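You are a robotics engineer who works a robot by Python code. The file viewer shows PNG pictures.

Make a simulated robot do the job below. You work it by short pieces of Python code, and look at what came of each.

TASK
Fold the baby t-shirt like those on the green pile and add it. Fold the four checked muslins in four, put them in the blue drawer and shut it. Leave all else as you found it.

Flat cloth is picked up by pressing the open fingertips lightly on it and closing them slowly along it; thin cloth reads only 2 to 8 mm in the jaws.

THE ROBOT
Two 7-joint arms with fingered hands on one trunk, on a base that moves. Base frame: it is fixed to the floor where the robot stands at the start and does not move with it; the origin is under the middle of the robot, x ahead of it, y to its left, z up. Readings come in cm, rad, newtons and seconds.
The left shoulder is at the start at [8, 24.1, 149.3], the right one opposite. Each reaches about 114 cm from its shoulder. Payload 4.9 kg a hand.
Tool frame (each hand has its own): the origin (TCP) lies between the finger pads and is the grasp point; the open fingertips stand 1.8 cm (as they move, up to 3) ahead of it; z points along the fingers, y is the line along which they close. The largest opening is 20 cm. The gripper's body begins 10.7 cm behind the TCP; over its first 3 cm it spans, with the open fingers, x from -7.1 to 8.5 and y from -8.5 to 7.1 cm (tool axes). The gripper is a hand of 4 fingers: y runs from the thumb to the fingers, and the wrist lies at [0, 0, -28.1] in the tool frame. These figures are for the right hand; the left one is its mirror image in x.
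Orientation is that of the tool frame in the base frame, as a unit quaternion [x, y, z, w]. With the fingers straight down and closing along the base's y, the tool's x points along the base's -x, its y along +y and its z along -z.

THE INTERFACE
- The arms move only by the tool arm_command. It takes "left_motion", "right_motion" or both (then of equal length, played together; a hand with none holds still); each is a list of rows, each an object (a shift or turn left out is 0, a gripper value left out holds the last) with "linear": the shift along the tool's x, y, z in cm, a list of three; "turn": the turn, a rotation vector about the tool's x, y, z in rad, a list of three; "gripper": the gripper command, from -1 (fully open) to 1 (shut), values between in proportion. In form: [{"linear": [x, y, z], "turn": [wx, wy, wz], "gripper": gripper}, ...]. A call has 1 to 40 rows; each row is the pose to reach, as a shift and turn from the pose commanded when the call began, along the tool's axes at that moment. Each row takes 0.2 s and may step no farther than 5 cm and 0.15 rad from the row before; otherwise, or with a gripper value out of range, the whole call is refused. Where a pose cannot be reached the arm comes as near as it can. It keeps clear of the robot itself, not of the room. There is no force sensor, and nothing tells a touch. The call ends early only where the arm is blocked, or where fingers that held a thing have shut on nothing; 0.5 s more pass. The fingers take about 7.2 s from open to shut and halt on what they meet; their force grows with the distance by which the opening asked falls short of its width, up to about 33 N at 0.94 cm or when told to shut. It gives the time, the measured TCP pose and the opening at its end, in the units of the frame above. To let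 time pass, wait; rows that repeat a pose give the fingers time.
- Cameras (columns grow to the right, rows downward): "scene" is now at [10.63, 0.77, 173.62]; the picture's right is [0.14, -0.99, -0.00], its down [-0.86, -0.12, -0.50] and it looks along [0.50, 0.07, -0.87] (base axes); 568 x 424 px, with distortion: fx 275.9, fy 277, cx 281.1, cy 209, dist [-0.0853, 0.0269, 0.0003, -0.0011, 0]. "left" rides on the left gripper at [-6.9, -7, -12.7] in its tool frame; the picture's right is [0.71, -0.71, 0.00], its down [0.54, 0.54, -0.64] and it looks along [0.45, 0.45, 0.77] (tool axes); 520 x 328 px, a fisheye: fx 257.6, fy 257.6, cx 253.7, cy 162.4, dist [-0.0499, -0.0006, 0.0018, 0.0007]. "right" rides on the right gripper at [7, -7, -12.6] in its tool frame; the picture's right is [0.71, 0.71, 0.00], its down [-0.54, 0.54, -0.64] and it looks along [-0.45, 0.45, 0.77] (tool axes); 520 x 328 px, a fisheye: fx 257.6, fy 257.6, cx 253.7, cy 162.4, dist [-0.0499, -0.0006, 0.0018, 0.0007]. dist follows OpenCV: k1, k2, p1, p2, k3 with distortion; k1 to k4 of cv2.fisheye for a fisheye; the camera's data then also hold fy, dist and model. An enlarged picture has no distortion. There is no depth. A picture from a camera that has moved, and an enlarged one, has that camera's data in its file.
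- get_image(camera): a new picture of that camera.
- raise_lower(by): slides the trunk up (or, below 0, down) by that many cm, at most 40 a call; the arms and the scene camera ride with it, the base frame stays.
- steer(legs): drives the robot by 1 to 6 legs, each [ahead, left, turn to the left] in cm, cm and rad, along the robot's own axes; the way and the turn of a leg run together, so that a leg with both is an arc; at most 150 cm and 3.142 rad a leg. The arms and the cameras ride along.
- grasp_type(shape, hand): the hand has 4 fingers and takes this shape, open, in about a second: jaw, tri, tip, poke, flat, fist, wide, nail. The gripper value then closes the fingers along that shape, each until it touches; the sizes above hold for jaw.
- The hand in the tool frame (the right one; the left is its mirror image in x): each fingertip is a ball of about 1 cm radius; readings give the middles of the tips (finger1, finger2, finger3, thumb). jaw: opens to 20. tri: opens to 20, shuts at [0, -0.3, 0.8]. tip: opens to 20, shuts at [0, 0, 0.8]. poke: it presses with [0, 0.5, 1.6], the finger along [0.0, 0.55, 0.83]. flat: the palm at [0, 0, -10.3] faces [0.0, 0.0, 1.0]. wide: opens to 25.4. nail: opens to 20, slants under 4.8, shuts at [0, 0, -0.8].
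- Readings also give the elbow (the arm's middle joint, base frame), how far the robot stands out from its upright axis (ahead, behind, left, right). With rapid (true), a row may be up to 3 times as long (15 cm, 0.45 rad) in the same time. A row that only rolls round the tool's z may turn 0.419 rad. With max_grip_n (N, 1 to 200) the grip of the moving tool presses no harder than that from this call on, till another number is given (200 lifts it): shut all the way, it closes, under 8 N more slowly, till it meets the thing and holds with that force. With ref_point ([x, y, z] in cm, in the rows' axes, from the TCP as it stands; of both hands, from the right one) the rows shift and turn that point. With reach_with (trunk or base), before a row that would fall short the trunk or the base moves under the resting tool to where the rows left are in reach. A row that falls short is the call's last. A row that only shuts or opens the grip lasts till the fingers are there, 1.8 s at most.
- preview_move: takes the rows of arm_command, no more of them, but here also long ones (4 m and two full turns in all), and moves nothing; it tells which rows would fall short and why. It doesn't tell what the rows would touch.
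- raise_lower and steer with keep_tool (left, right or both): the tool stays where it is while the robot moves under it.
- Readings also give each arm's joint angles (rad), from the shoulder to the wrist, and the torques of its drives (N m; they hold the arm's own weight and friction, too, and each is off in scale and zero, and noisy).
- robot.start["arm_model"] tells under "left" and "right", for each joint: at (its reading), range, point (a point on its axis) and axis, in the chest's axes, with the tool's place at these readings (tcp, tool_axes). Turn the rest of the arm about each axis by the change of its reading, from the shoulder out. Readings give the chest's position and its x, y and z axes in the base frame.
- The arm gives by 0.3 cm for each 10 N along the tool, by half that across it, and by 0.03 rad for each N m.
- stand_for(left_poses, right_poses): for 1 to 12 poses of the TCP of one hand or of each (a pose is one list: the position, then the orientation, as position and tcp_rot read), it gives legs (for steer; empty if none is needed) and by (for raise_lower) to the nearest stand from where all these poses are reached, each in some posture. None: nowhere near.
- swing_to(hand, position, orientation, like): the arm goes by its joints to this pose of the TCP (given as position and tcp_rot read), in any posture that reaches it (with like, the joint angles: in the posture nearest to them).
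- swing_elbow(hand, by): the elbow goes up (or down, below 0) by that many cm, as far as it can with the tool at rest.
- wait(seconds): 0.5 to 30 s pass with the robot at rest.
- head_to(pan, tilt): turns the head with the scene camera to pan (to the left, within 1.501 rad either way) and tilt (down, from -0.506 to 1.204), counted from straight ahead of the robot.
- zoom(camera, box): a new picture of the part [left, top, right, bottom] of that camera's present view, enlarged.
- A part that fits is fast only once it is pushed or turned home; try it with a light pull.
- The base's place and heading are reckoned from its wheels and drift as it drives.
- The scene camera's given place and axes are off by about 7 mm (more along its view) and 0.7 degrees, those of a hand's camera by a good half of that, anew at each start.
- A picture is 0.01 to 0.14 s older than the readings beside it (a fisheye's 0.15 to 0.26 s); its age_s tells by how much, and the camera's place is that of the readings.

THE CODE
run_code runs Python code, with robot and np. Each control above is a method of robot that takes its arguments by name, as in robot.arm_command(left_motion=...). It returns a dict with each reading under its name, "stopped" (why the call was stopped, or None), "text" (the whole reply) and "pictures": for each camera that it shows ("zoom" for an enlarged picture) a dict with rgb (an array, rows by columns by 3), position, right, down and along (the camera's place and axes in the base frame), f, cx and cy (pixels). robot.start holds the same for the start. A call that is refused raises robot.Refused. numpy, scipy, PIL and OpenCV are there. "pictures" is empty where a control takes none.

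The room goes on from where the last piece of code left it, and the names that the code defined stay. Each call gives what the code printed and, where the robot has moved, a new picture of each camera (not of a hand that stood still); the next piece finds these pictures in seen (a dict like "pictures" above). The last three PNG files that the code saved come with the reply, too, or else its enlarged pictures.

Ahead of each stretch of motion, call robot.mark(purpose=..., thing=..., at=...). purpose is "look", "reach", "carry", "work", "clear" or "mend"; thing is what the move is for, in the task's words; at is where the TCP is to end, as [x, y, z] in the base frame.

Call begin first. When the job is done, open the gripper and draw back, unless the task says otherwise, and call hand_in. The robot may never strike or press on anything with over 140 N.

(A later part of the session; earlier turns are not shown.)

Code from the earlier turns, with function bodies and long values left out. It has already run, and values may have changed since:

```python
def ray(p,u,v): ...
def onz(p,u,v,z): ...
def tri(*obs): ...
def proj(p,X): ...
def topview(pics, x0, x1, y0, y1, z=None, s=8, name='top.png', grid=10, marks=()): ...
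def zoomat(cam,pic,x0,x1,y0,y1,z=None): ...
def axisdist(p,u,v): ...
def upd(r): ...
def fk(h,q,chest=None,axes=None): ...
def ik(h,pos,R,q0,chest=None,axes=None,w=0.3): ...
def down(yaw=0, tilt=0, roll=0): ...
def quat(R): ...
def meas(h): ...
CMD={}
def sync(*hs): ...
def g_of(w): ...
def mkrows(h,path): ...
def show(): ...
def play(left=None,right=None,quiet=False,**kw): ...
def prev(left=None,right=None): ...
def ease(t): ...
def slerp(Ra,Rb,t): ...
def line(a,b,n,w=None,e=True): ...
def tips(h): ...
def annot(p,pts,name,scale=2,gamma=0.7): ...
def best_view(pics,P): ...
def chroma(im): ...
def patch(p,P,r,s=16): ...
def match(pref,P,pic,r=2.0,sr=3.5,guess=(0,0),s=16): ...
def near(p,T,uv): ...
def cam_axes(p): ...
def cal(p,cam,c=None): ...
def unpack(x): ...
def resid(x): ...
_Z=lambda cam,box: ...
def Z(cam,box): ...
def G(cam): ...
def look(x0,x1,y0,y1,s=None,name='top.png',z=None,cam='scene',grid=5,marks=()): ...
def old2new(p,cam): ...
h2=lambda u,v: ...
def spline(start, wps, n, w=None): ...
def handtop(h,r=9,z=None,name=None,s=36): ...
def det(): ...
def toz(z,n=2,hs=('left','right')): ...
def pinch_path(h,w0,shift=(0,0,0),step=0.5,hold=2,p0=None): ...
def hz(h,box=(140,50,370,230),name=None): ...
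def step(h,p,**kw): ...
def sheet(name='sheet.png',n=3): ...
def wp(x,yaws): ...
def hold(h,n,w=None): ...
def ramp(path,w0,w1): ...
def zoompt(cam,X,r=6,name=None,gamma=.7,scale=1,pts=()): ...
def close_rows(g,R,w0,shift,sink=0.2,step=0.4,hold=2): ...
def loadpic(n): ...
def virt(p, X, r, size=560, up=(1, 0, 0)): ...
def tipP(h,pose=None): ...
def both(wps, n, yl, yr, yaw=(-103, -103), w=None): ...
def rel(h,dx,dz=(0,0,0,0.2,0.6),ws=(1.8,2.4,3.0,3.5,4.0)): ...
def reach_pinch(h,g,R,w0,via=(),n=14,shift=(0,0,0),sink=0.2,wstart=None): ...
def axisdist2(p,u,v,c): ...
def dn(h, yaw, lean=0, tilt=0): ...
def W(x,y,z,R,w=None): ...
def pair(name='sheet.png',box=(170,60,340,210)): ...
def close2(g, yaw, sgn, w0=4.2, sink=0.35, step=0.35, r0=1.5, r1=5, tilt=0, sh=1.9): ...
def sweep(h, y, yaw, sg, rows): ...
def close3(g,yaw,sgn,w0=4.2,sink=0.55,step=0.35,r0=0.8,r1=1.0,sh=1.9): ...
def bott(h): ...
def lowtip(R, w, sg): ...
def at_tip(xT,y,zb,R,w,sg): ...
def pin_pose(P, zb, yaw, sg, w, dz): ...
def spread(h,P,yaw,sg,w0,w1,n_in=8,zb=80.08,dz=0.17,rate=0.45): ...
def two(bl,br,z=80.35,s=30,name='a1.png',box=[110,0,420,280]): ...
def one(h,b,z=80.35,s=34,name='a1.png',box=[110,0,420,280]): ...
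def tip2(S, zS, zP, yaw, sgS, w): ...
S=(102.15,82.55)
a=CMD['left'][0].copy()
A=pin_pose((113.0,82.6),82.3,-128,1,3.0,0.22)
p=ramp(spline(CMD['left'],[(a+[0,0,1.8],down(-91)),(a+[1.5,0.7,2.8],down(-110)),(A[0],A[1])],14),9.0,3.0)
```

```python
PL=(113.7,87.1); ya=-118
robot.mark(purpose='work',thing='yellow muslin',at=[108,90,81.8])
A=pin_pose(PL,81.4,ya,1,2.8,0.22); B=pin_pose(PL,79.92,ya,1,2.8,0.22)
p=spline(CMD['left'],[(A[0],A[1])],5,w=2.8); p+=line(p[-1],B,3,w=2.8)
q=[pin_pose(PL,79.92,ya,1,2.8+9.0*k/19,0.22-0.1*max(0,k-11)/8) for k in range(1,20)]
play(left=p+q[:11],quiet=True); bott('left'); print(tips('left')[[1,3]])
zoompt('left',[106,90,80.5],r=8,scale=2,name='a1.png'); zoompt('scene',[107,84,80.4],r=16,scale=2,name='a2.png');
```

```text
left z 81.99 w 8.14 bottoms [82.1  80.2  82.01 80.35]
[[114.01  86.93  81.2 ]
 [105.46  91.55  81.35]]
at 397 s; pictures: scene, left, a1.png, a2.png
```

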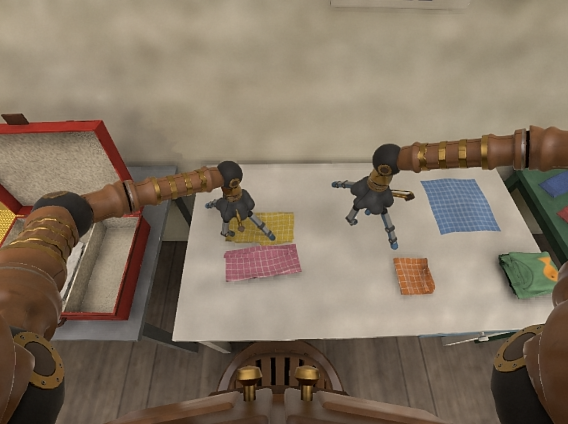

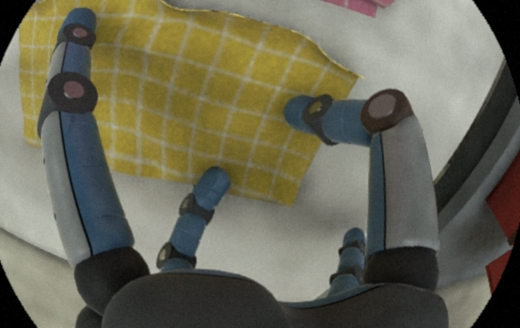

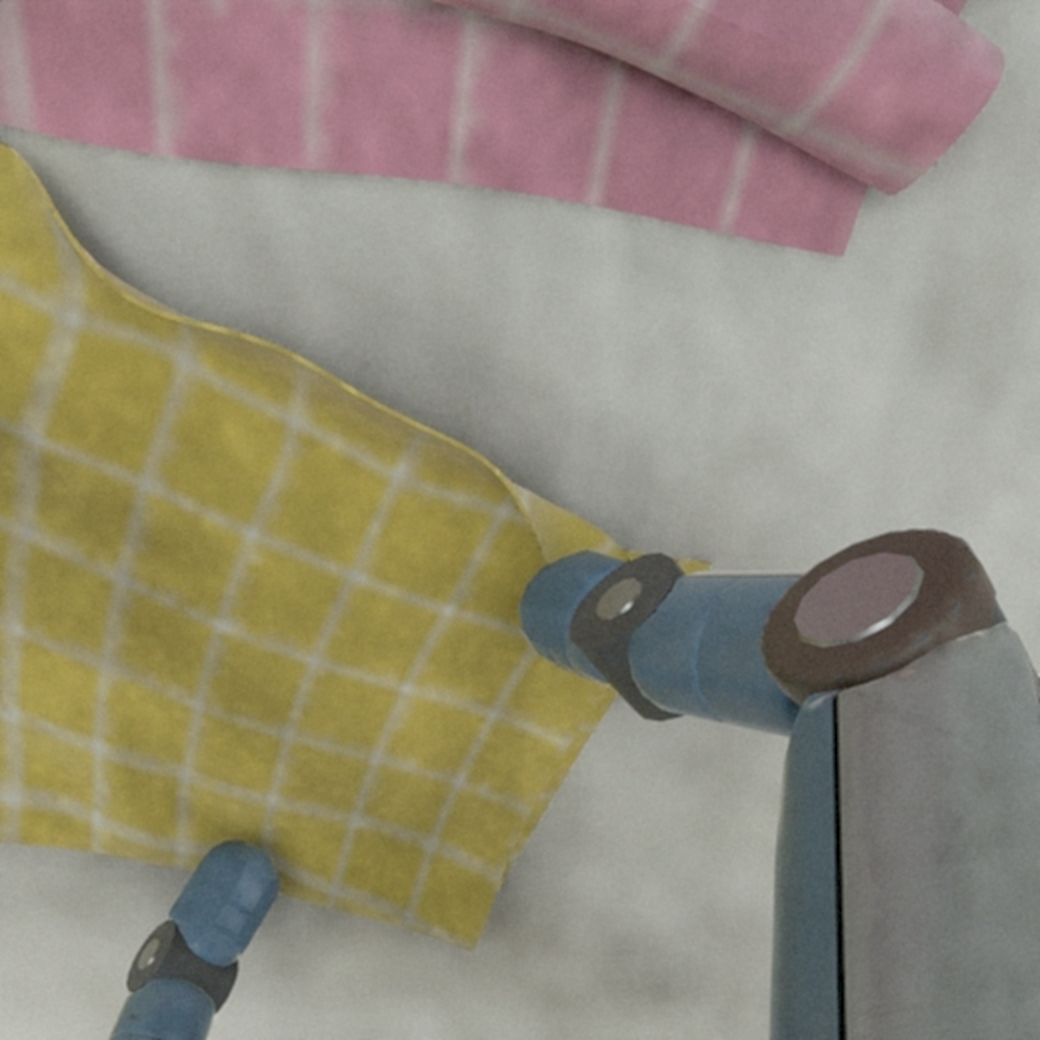

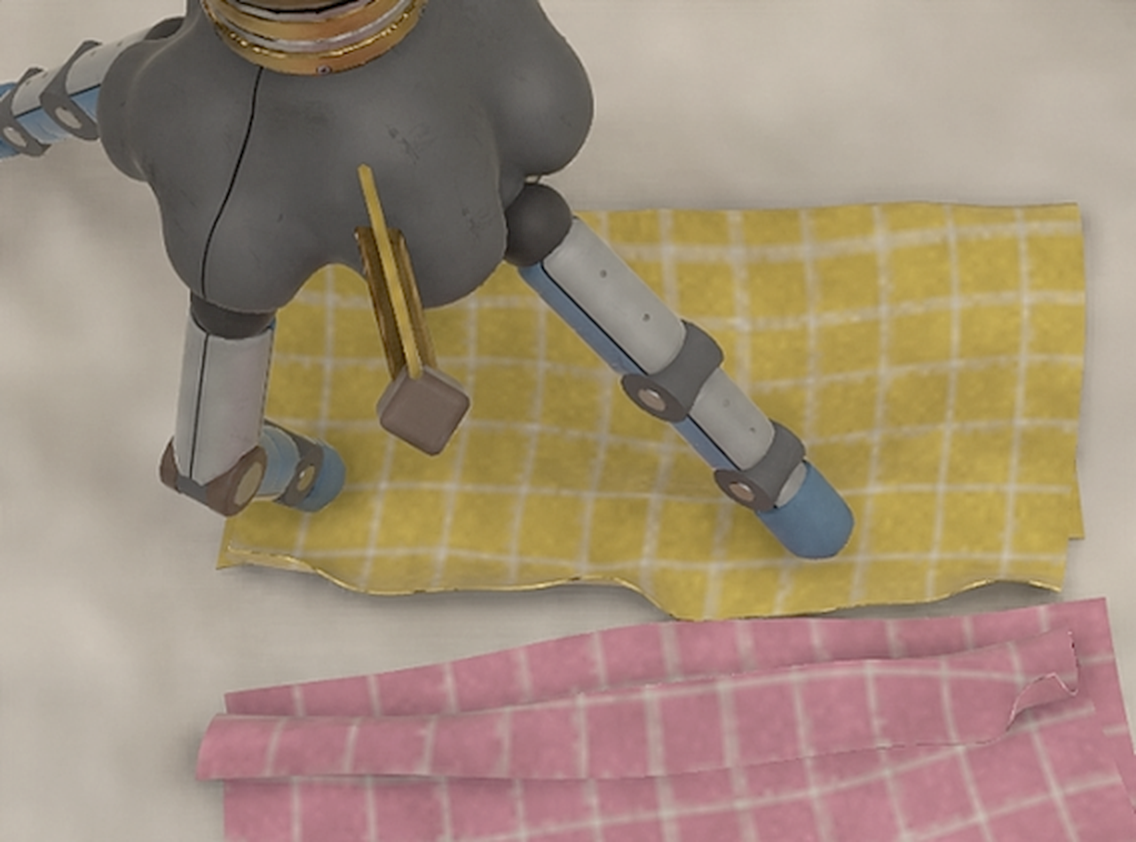

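```python
q=[pin_pose(PL,79.92,ya,1,8.0+2.6*k/6,0.24) for k in range(1,7)]
ya2=-82; PF=(100.0,80.3)
A=pin_pose(PF,82.0,ya2,1,5.6,0.2)
a=q[-1][0]
p=ramp(spline(q[-1],[(a+[0,0,2.0],down(-116)),(a+[-5,-4,3.8],down(-100)),(A[0],A[1])],15),10.6,5.6); p[0]=(p[0][0],p[0][1],10.6); p[1]=(p[1][0],p[1][1],10.6)
play(left=q,quiet=True)
robot.mark(purpose='work',thing='pink muslin',at=[96,80,81.8])
play(left=p,quiet=True); bott('left'); print(tips('left')[[1,3]])
one('left',(84,106,64,96),name='a1.png',z=80.25); look(84,120,64,100,z=80.4,grid=2,s=24);
```

```text
left z 83.85 w 5.77 bottoms [83.9  81.99 84.1  82.22]
[[99.84 80.27 82.99]
 [92.69 79.19 83.22]]
scale 24
at 403 s; pictures: scene, left, a1.png, top.png
```

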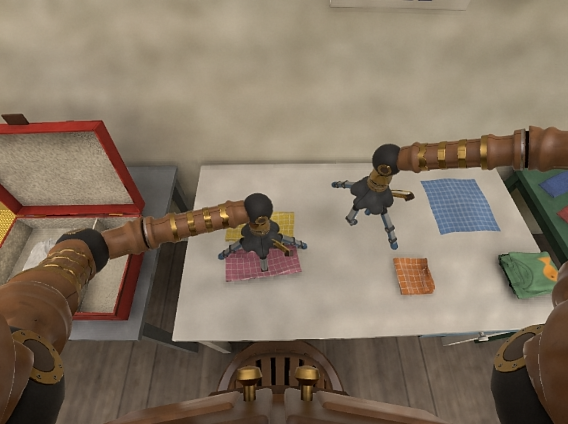

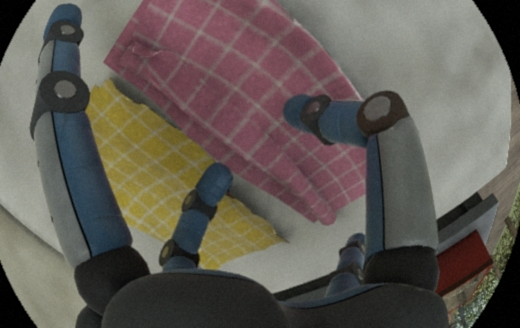

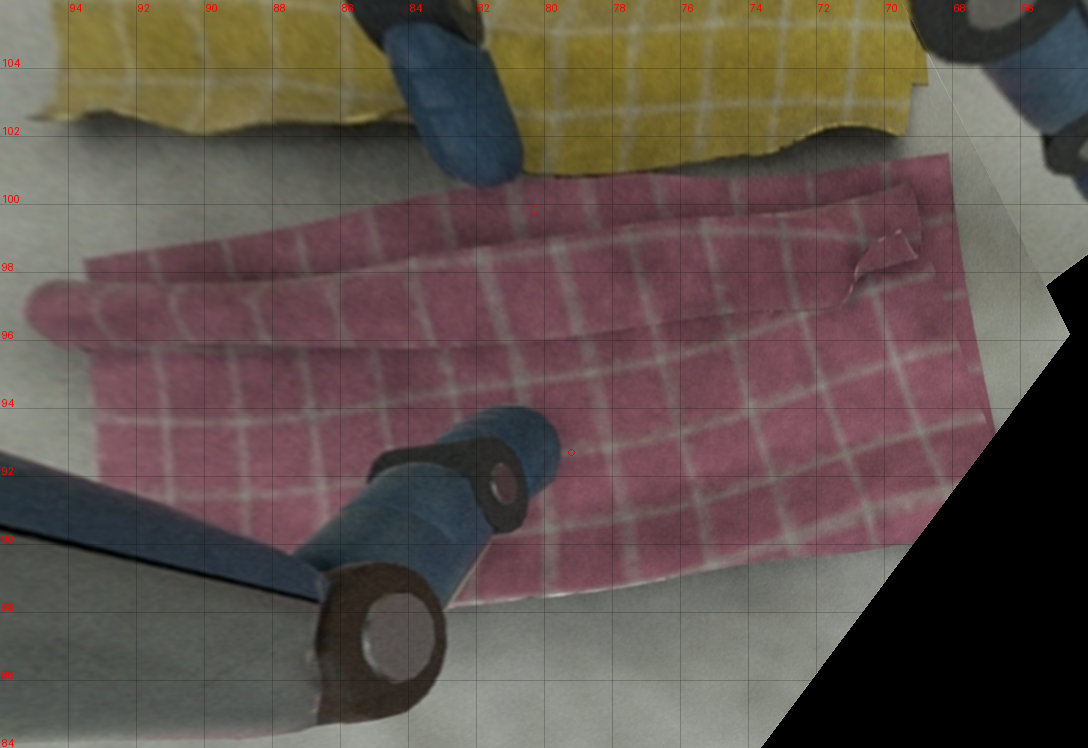

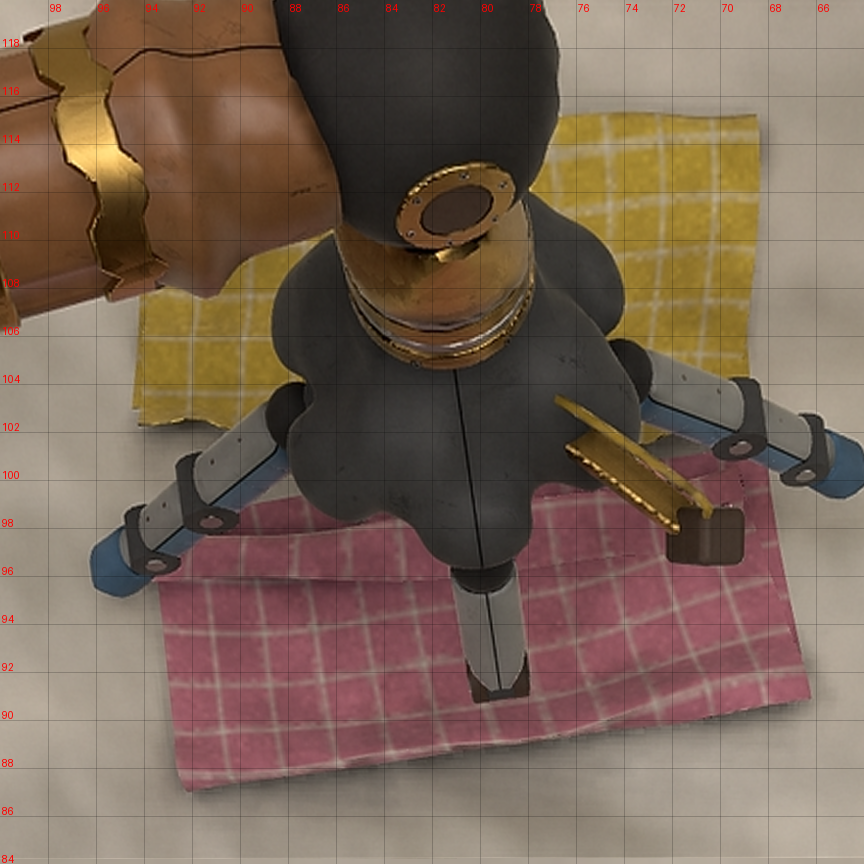

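```python
PF=(100.05,80.3)
B=pin_pose(PF,79.84,ya2,1,5.6,0.15)
q=[pin_pose(PF,79.84,ya2,1,5.6+2.4*k/6,0.15) for k in range(1,7)]
play(left=line(CMD['left'],B,4,w=5.6)+q,quiet=True); bott('left'); print(tips('left')[[1,3]])
one('left',(84,106,64,96),name='a1.png',z=80.25); look(82,106,64,100,z=80.4,grid=2,s=28);
```

```text
left z 81.84 w 8.14 bottoms [81.78 80.21 81.92 80.12]
[[99.67 80.22 81.21]
 [90.35 78.85 81.12]]
scale 28
at 406 s; pictures: scene, left, a1.png, top.png
```

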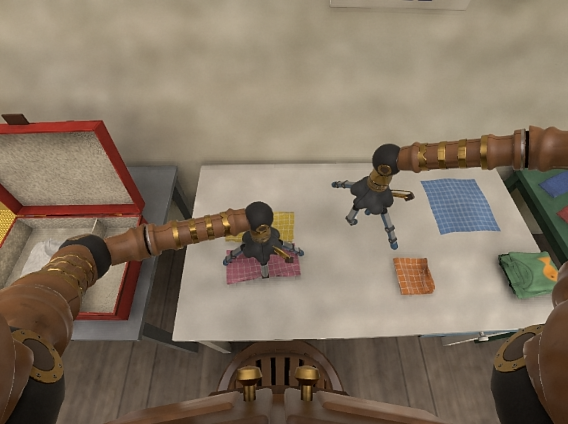

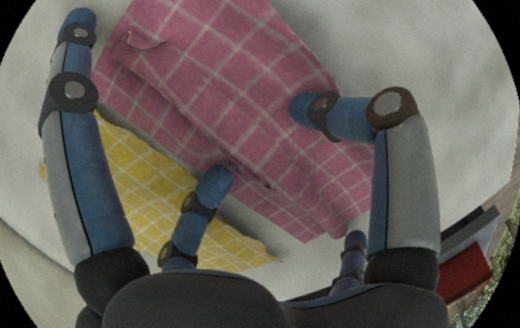

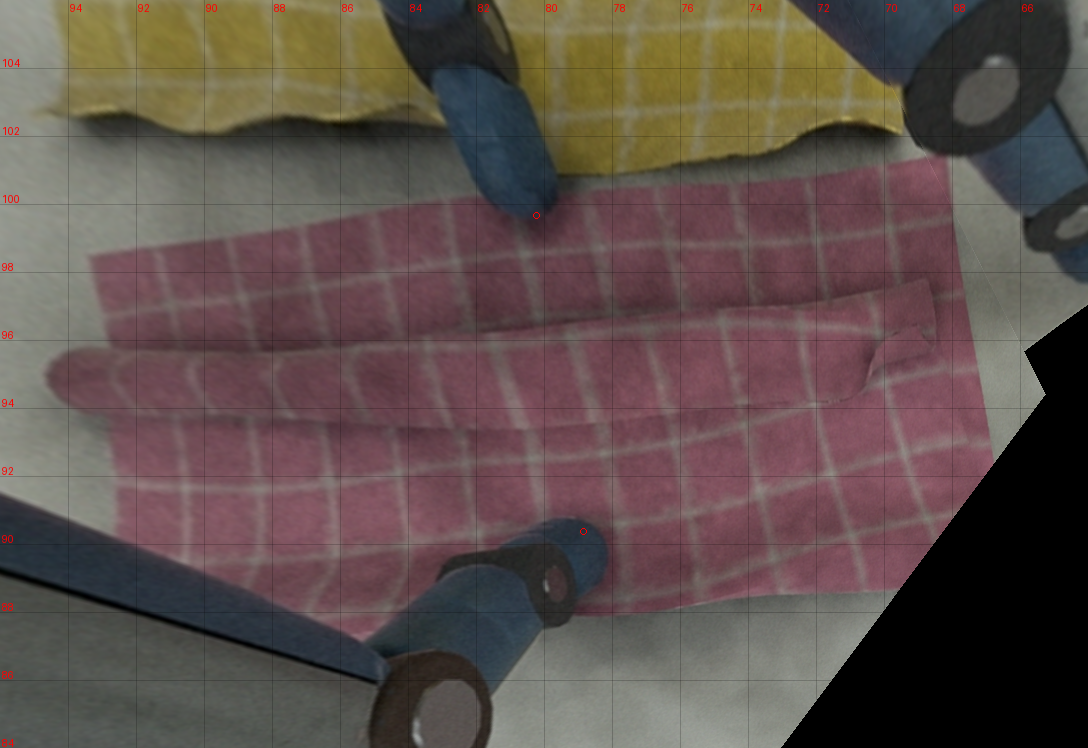

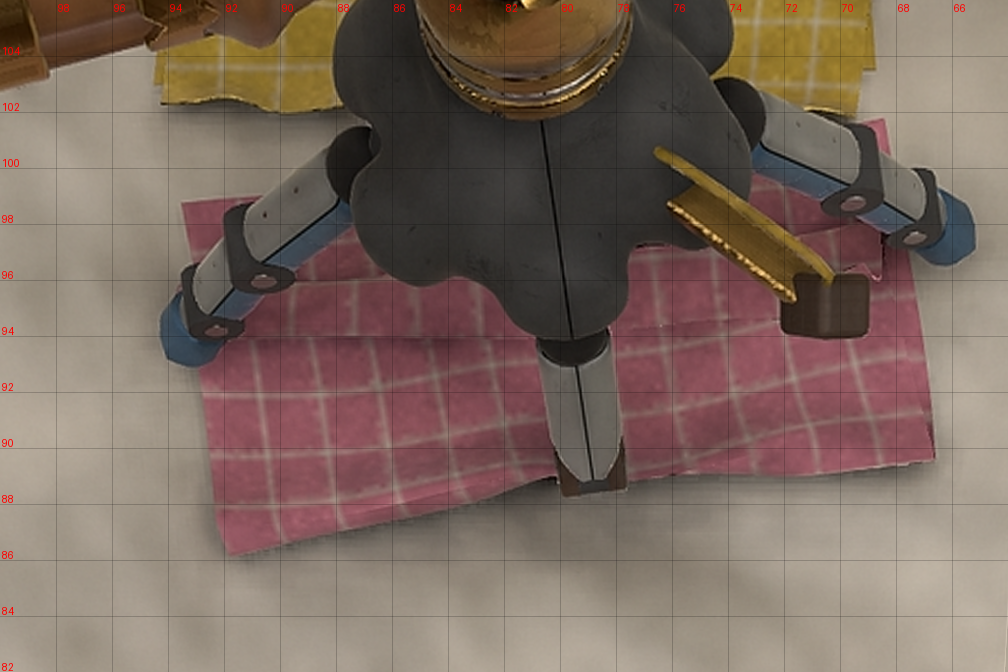

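```python
S=(93.75,80.0)
a=CMD['left'][0].copy(); R_=CMD['left'][1]
A=tip2(S,81.9,81.7,ya2,+1,2.5)
p=[(a+[0,0,0.9],R_,8.0),(a+[0,0,1.7],R_,8.0)]+ramp(line((a+[0,0,1.7],R_),A,10),8.0,2.5)
B=tip2(S,80.16,79.92,ya2,+1,2.5)
p+=line(p[-1],B,4,w=2.5)
q=[tip2(S,80.16,79.92,ya2,+1,2.5+6.0*k/14) for k in range(1,15)]
play(left=p+q[:8],quiet=True); bott('left'); print(tips('left')[[1,3]])
one('left',(82,104,64,96),name='a1.png',z=80.25); look(80,104,64,100,z=80.4,grid=2,s=28);
```

```text
left z 81.99 w 6.36 bottoms [81.79 80.54 82.3  80.11]
[[93.37 79.94 81.54]
 [85.61 78.8  81.11]]
scale 28
at 412 s; pictures: scene, left, a1.png, top.png
```

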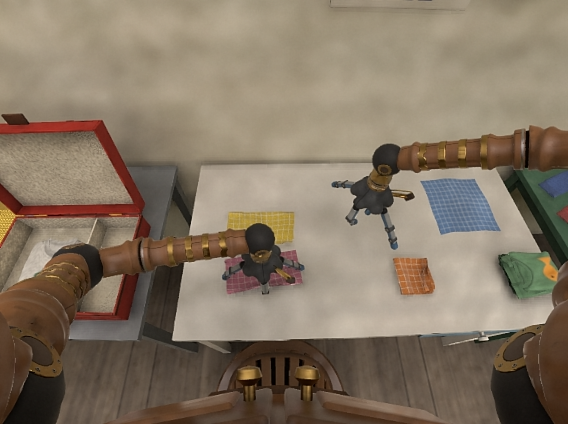

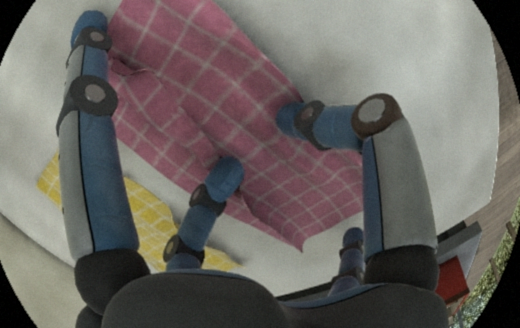

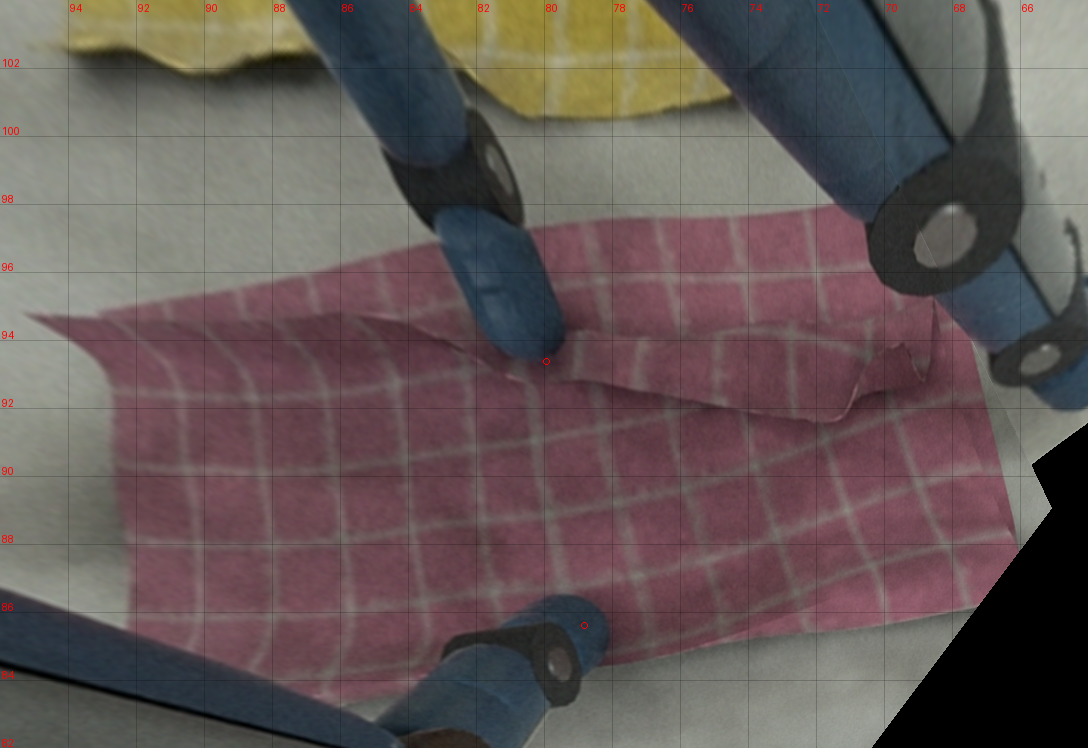

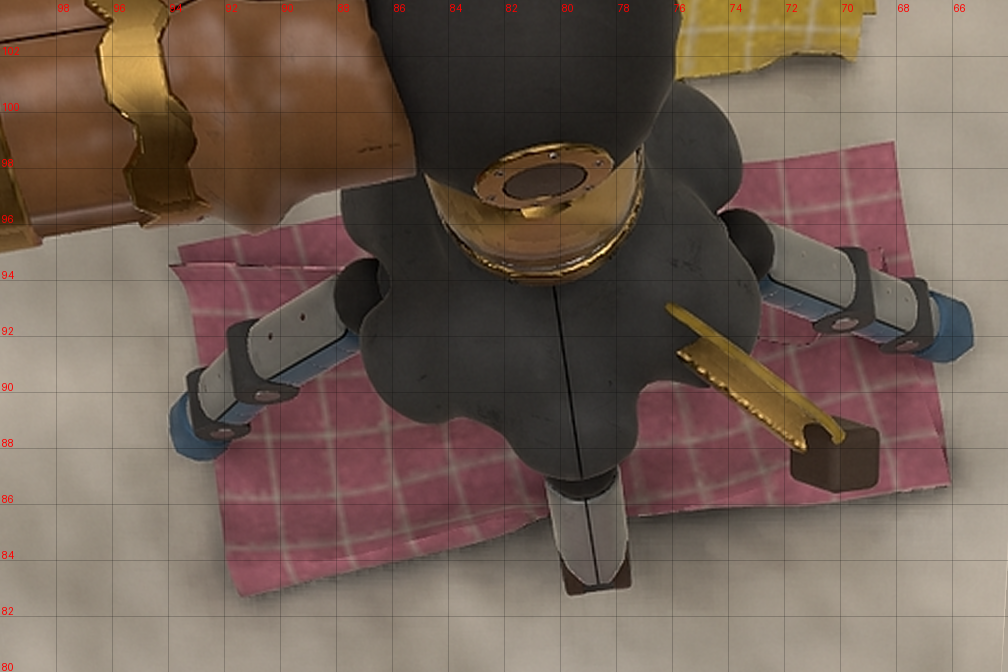

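```python
q=[tip2(S,80.05,79.92,ya2,+1,5.93+2.6*k/6) for k in range(1,7)]
play(left=q,quiet=True); bott('left'); print(tips('left')[[1,3]])
one('left',(80,102,64,96),name='a1.png',z=80.25); look(78,102,64,100,z=80.4,grid=2,s=28);
```

```text
left z 81.91 w 10.14 bottoms [82.11 80.2  82.31 80.14]
[[94.42 80.03 81.2 ]
 [82.73 78.29 81.14]]
scale 28
at 414 s; pictures: scene, left, a1.png, top.png
```

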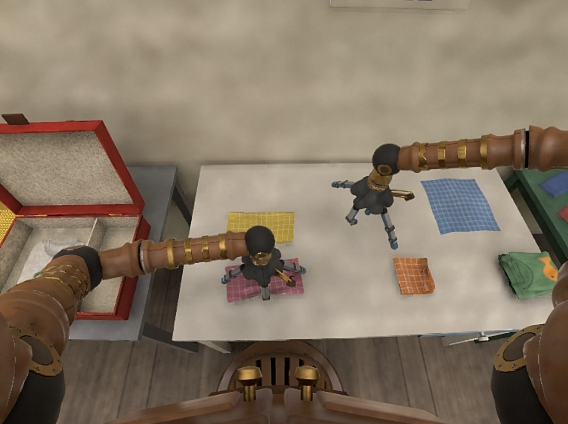

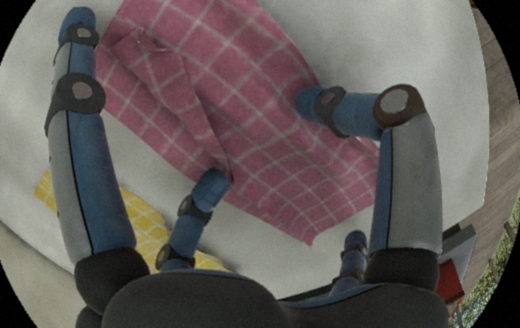

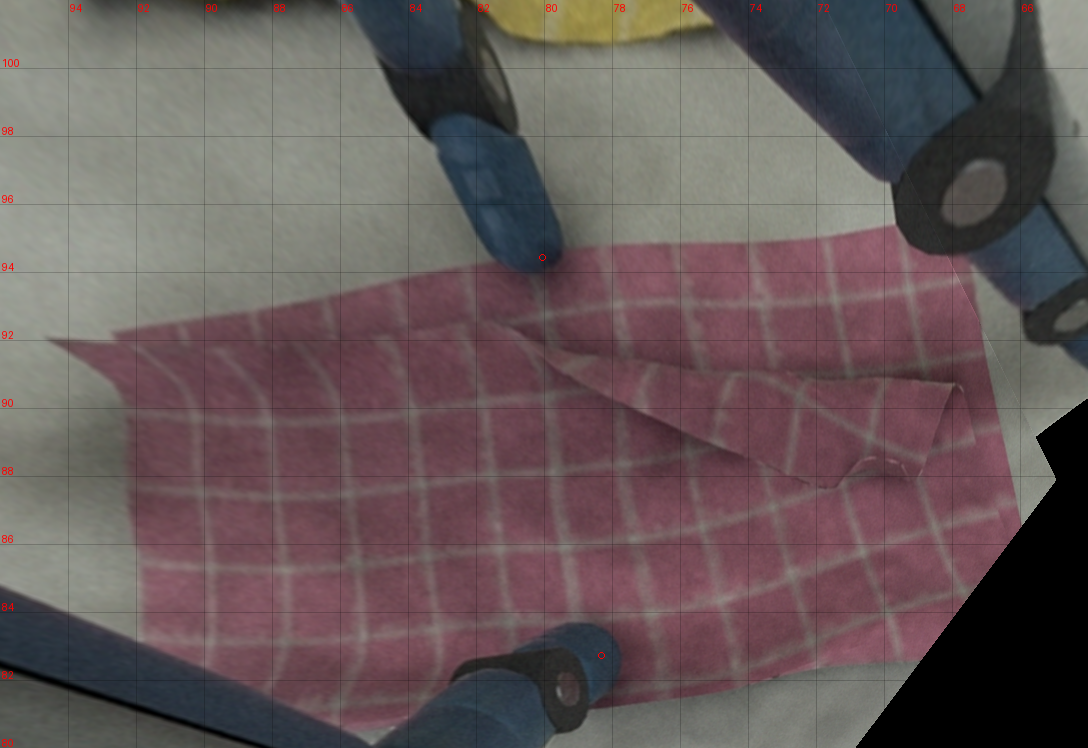

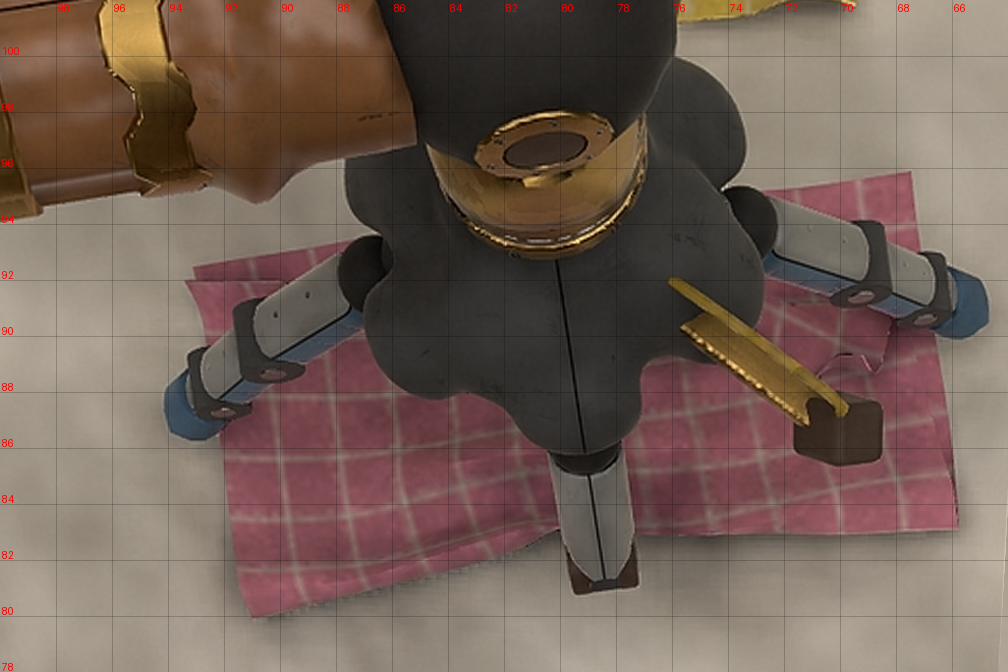

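```python
ya=-105; PL=(83.7,73.0)
a=CMD['left'][0].copy(); R_=CMD['left'][1]
A=pin_pose(PL,81.9,ya,-1,2.3,0.22); B=pin_pose(PL,79.92,ya,-1,2.3,0.22)
robot.mark(purpose='work',thing='pink muslin',at=[89,71.5,81.8])
p=[(a+[0,0,1.0],R_,8.9),(a+[0,0,2.0],R_,8.5)]+ramp(spline((a+[0,0,2.0],R_),[(A[0]+[0,1.5,1.2],down(-100)),(A[0],A[1])],12),8.5,2.3)
p+=line(p[-1],B,4,w=2.3)
q=[pin_pose(PL,79.92,ya,-1,2.3+7.2*k/16,0.17) for k in range(1,17)]
r=prev(left=p+q)
if 'every row' in r['text']:
    play(left=p+q[:11],quiet=True); bott('left'); print(tips('left')[[1,3]])
    one('left',(80,102,62,94),name='a1.png',z=80.25); zoompt('scene',[88,78,80.4],r=16,scale=2,name='a2.png');
```

```text
every row is in reach
left fingertips at the last pose, as now bent (base frame): [[85.7, 58.6, 81.9], [93.0, 70.5, 81.2], [92.6, 84.2, 82.0], [85.0, 72.6, 81.0]]
left z 81.91 w 7.25 bottoms [82.09 80.23 82.33 80.17]
[[92.06 70.61 81.23]
 [83.56 72.93 81.17]]
at 421 s; pictures: scene, left, a1.png, a2.png
```

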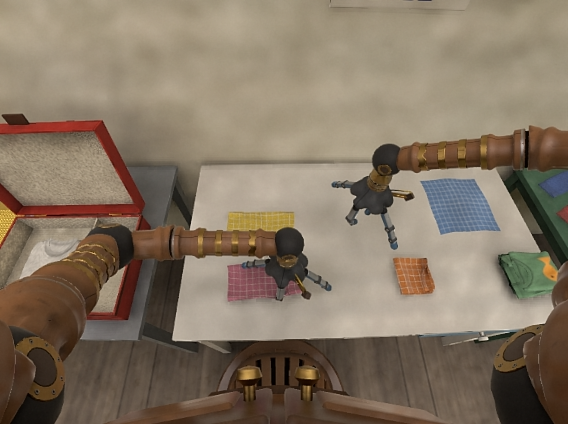

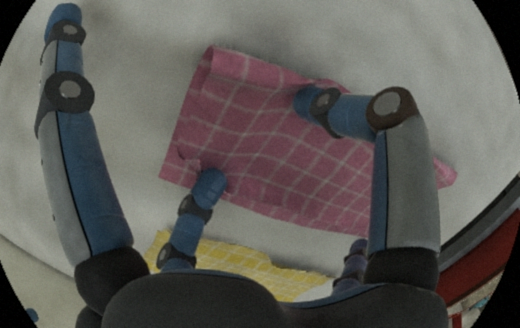

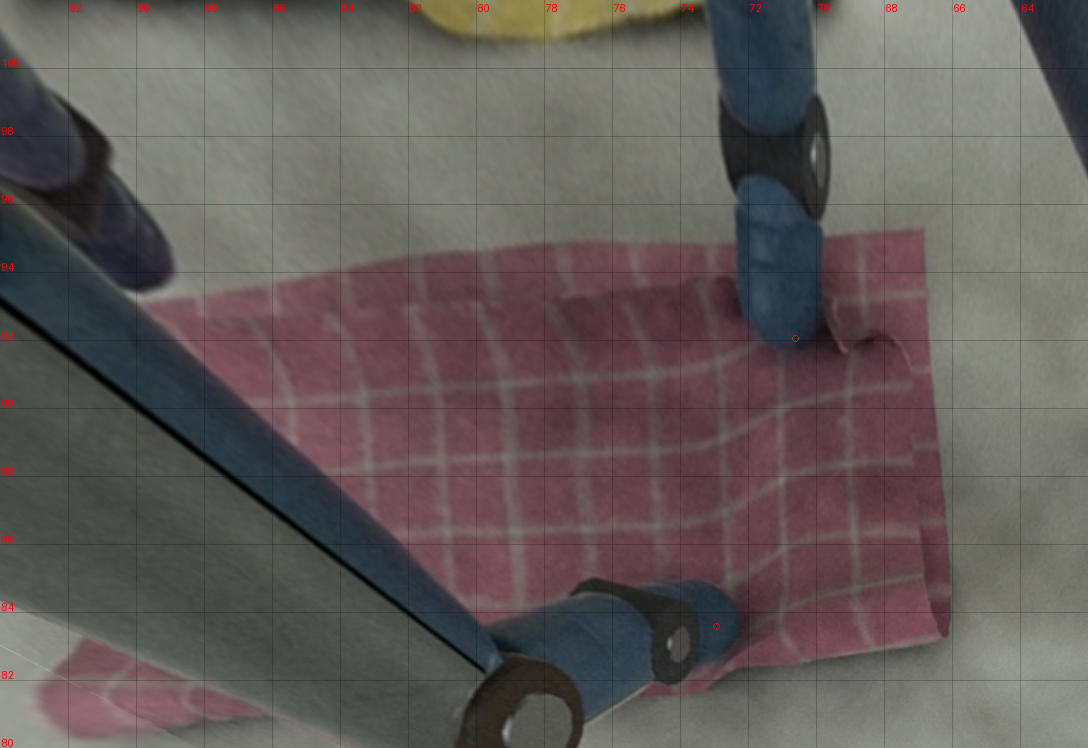

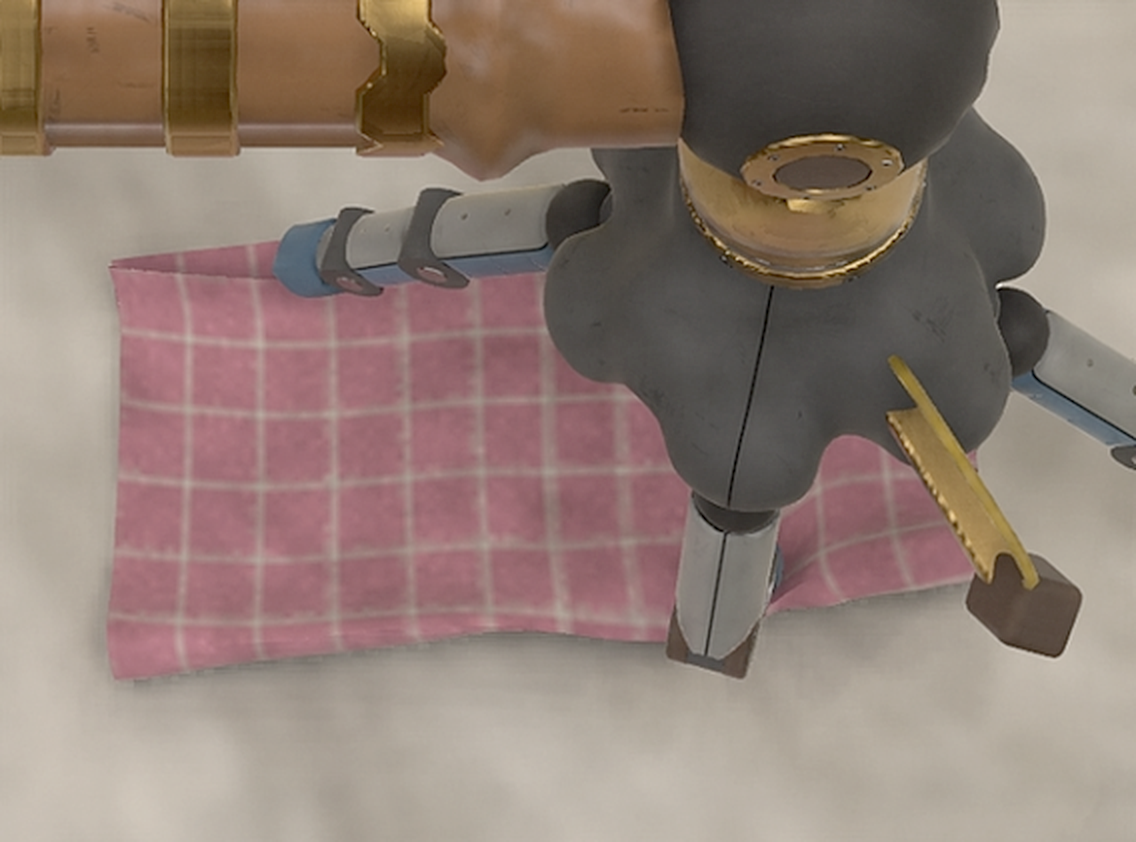

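```python
g=np.array([108.7,70.4,81.68]); RY=down(-181,0,1.0)
a=q[-1][0]; R_=q[-1][1]
p=ramp(spline(q[-1],[(a+[0.6,-0.2,2.0],down(-108)),(np.array([99,70.5,88.]),down(-145)),(g+[-0.8,0,4],down(-178)),(g+[0,0,1.5],RY)],20),9.5,4.2); p[0]=(p[0][0],p[0][1],9.5); p[1]=(p[1][0],p[1][1],9.5)
r=prev(left=q[11:]+p+[(g,RY,4.2),(np.array([108.8,81,90.]),down(-181,0,-15),0),(np.array([109,91,83.]),down(-181,0,-15),0)])
if 'every row' in r['text']:
    play(left=q[11:],quiet=True)
    robot.mark(purpose='reach',thing='yellow muslin',at=g.tolist())
    play(left=p,quiet=True); bott('left'); print(tips('left')[[1,3]])
    one('left',(98,120,62,88),name='a1.png',z=80.2); look(76,120,60,100,z=80.3,grid=2,s=20);
```

```text
every row is in reach
left fingertips at the last pose, as now bent (base frame): [[94.5, 91.5, 84.2], [109.0, 86.4, 83.4], [123.6, 91.0, 84.2], [109.1, 95.2, 81.0]]
STOPPED stopped in row 2 (left hand): the held thing left the tool; the commanded pose is now the measured one
clock: 423.2
left_position: [89.44, 71.31, 82.86]
left_tcp_rot: [0.801, 0.599, 0.005, 0.001]
left_width: 9.4
left_shape: tip
left_fingertips: [[-14.46, 0.01, -1.15], [0.07, 5.75, 0.78], [14.62, -0.02, -1.29], [-0.04, -5.73, 0.81]]
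left_joint angles: [0.564, 0.834, -1.997, 1.878, 0.731, -1.485, 1.229]
left_joint torques: [-0.72, 19.14, 10.25, 8.93, 0.06, -0.23, 0.07]
left_elbow: [83.6, 111.9, 117.8]
right_position: [106.03, 45.92, 92.98]
right_tcp_rot: [-0.3, 0.954, 0.001, 0.0]
right_width: 4.22
right_shape: tip
right_fingertips: [[14.59, 0.08, -1.37], [-0.02, 3.06, 0.87], [-14.53, 0.08, -1.41], [-0.01, -3.03, 0.76]]
right_joint angles: [0.869, 1.534, -2.203, 1.866, 1.318, -0.983, -1.089]
right_joint torques: [-0.26, 26.57, 13.36, 0.78, 0.09, 0.19, 0.22]
right_elbow: [86.4, 17.9, 145.1]
left joints allow a turn about the tool's z of: [4.887, -2.443]
trunk travel left (down, up): [-50.9, 33.1]
robot x, y, heading: [46.8, 73.99, 0.004]
stands out: [73.0, 30.0, 44.0, 65.0]
chest position: [47.35, 73.52, 149.11]
chest axes: [[1.0, 0.0054, -0.0042], [-0.0054, 1.0, 0.0012], [0.0042, -0.0012, 1.0]]
head pan, tilt: [0.0, 1.0]
stopped in row 2 (left hand): the held thing left the tool; the commanded pose is now the measured one
left z 82.86 w 9.4 bottoms [82.91 81.12 83.25 81.01]
[[94.98 69.76 82.12]
 [83.94 72.9  82.01]]
scale 20
at 423 s; pictures: scene, left, a1.png, top.png
```

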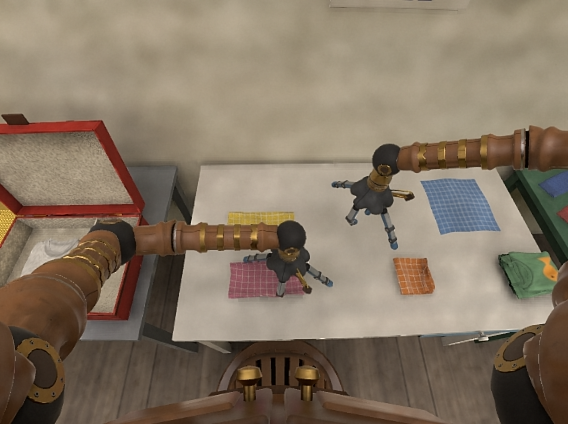

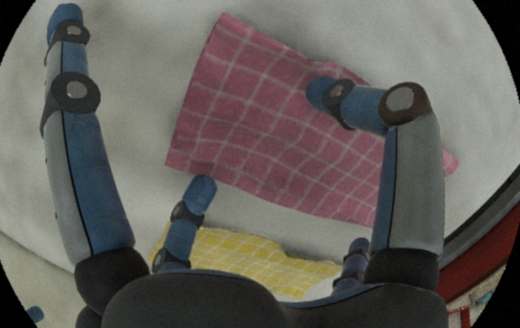

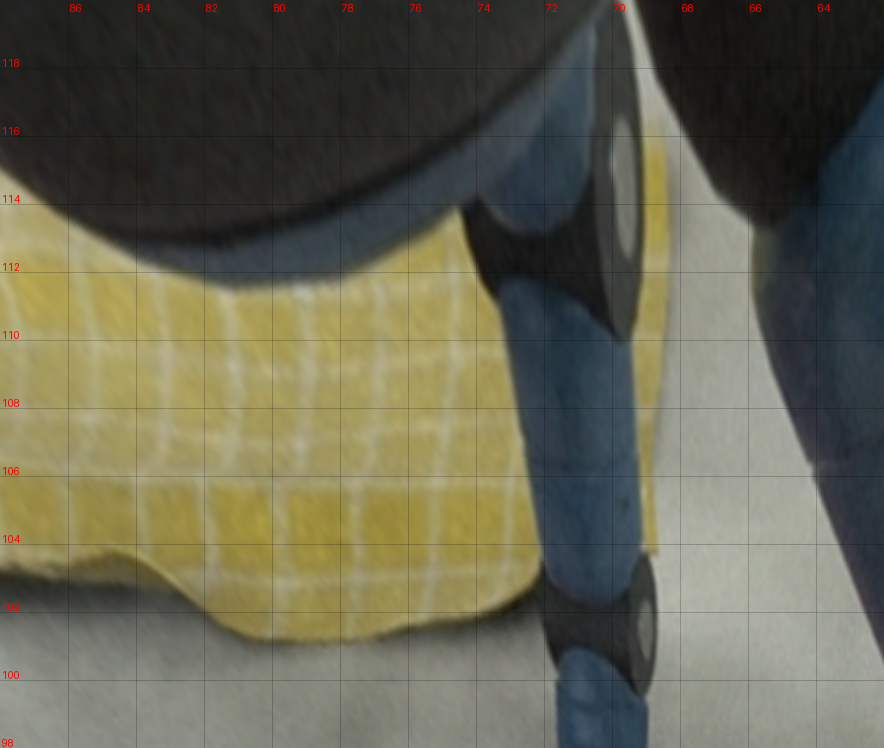

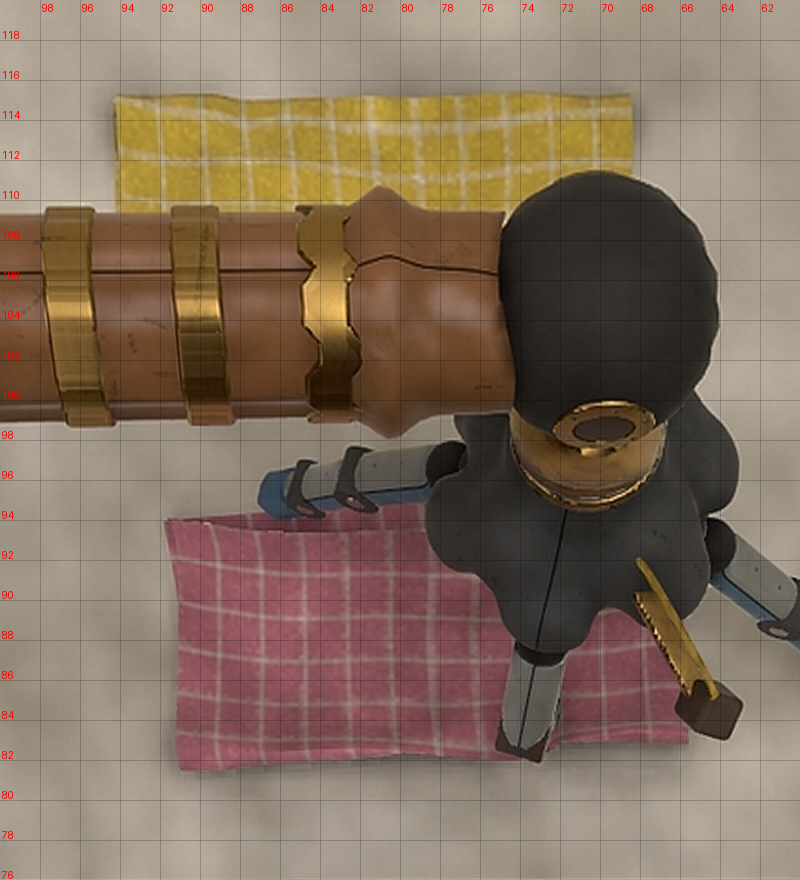

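```python
a=CMD['left'][0].copy()
p=ramp(spline(CMD['left'],[(a+[1.5,-0.2,2.2],down(-112)),(np.array([99,70.5,88.]),down(-145)),(g+[-0.8,0,4],down(-178)),(g+[0,0,1.5],RY)],18),9.4,4.2)
p+=line(p[-1],(g,RY),3,w=4.2)
play(left=p,quiet=True); bott('left'); print(tips('left')[[1,3]])
one('left',(98,120,62,88),name='a1.png',z=80.2); ims=[]; ims.append(Z('left',(170,60,340,210))['rgb']); sheet(n=1)
```

```text
left z 81.77 w 4.37 bottoms [81.95 80.16 81.59 80.23]
[[108.61  67.65  81.16]
 [108.82  73.22  81.23]]
at 428 s; pictures: scene, left, a1.png, sheet.png
```

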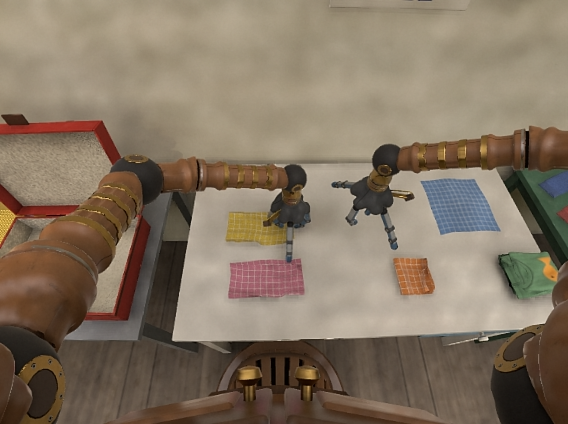

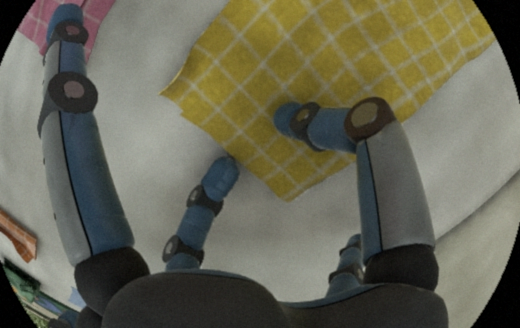

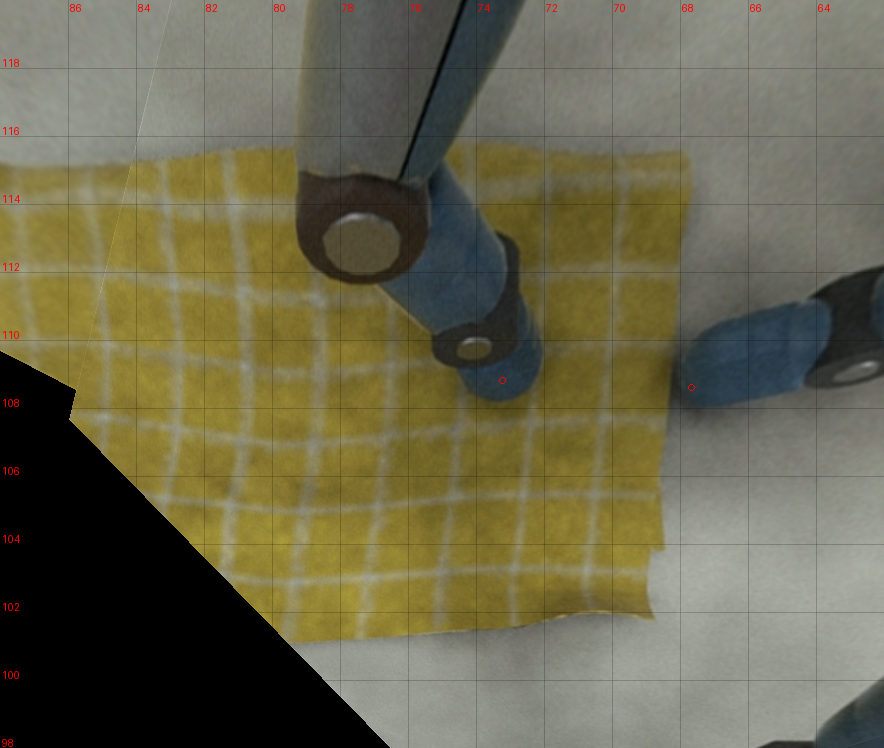

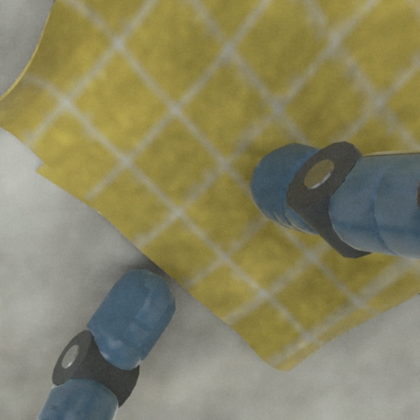

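```python
c=close3(g,-181,-1,r0=-1.0,r1=-2.0,sink=0.48); ims=[]
step('left',c[:4],max_grip_n=9); bott('left')
step('left',c[4:]); bott('left'); sheet(n=2); zoompt('scene',[108,76,81],r=14,scale=2,name='a2.png');
```

```text
z 81.41 w 3.22 [-0.01  1.34  0.22] [ 0.07 -1.65  0.31] [-12.24   0.07   0.27]
left z 81.41 w 3.22 bottoms [80.12 80.15 80.13 80.15]
z 81.47 w 2.07 [-0.02  0.92  0.24] [ 0.05 -1.13  0.29] [-11.69   0.04   0.5 ]
left z 81.47 w 2.07 bottoms [79.97 80.19 79.89 80.23]
at 431 s; pictures: scene, left, sheet.png, a2.png
```

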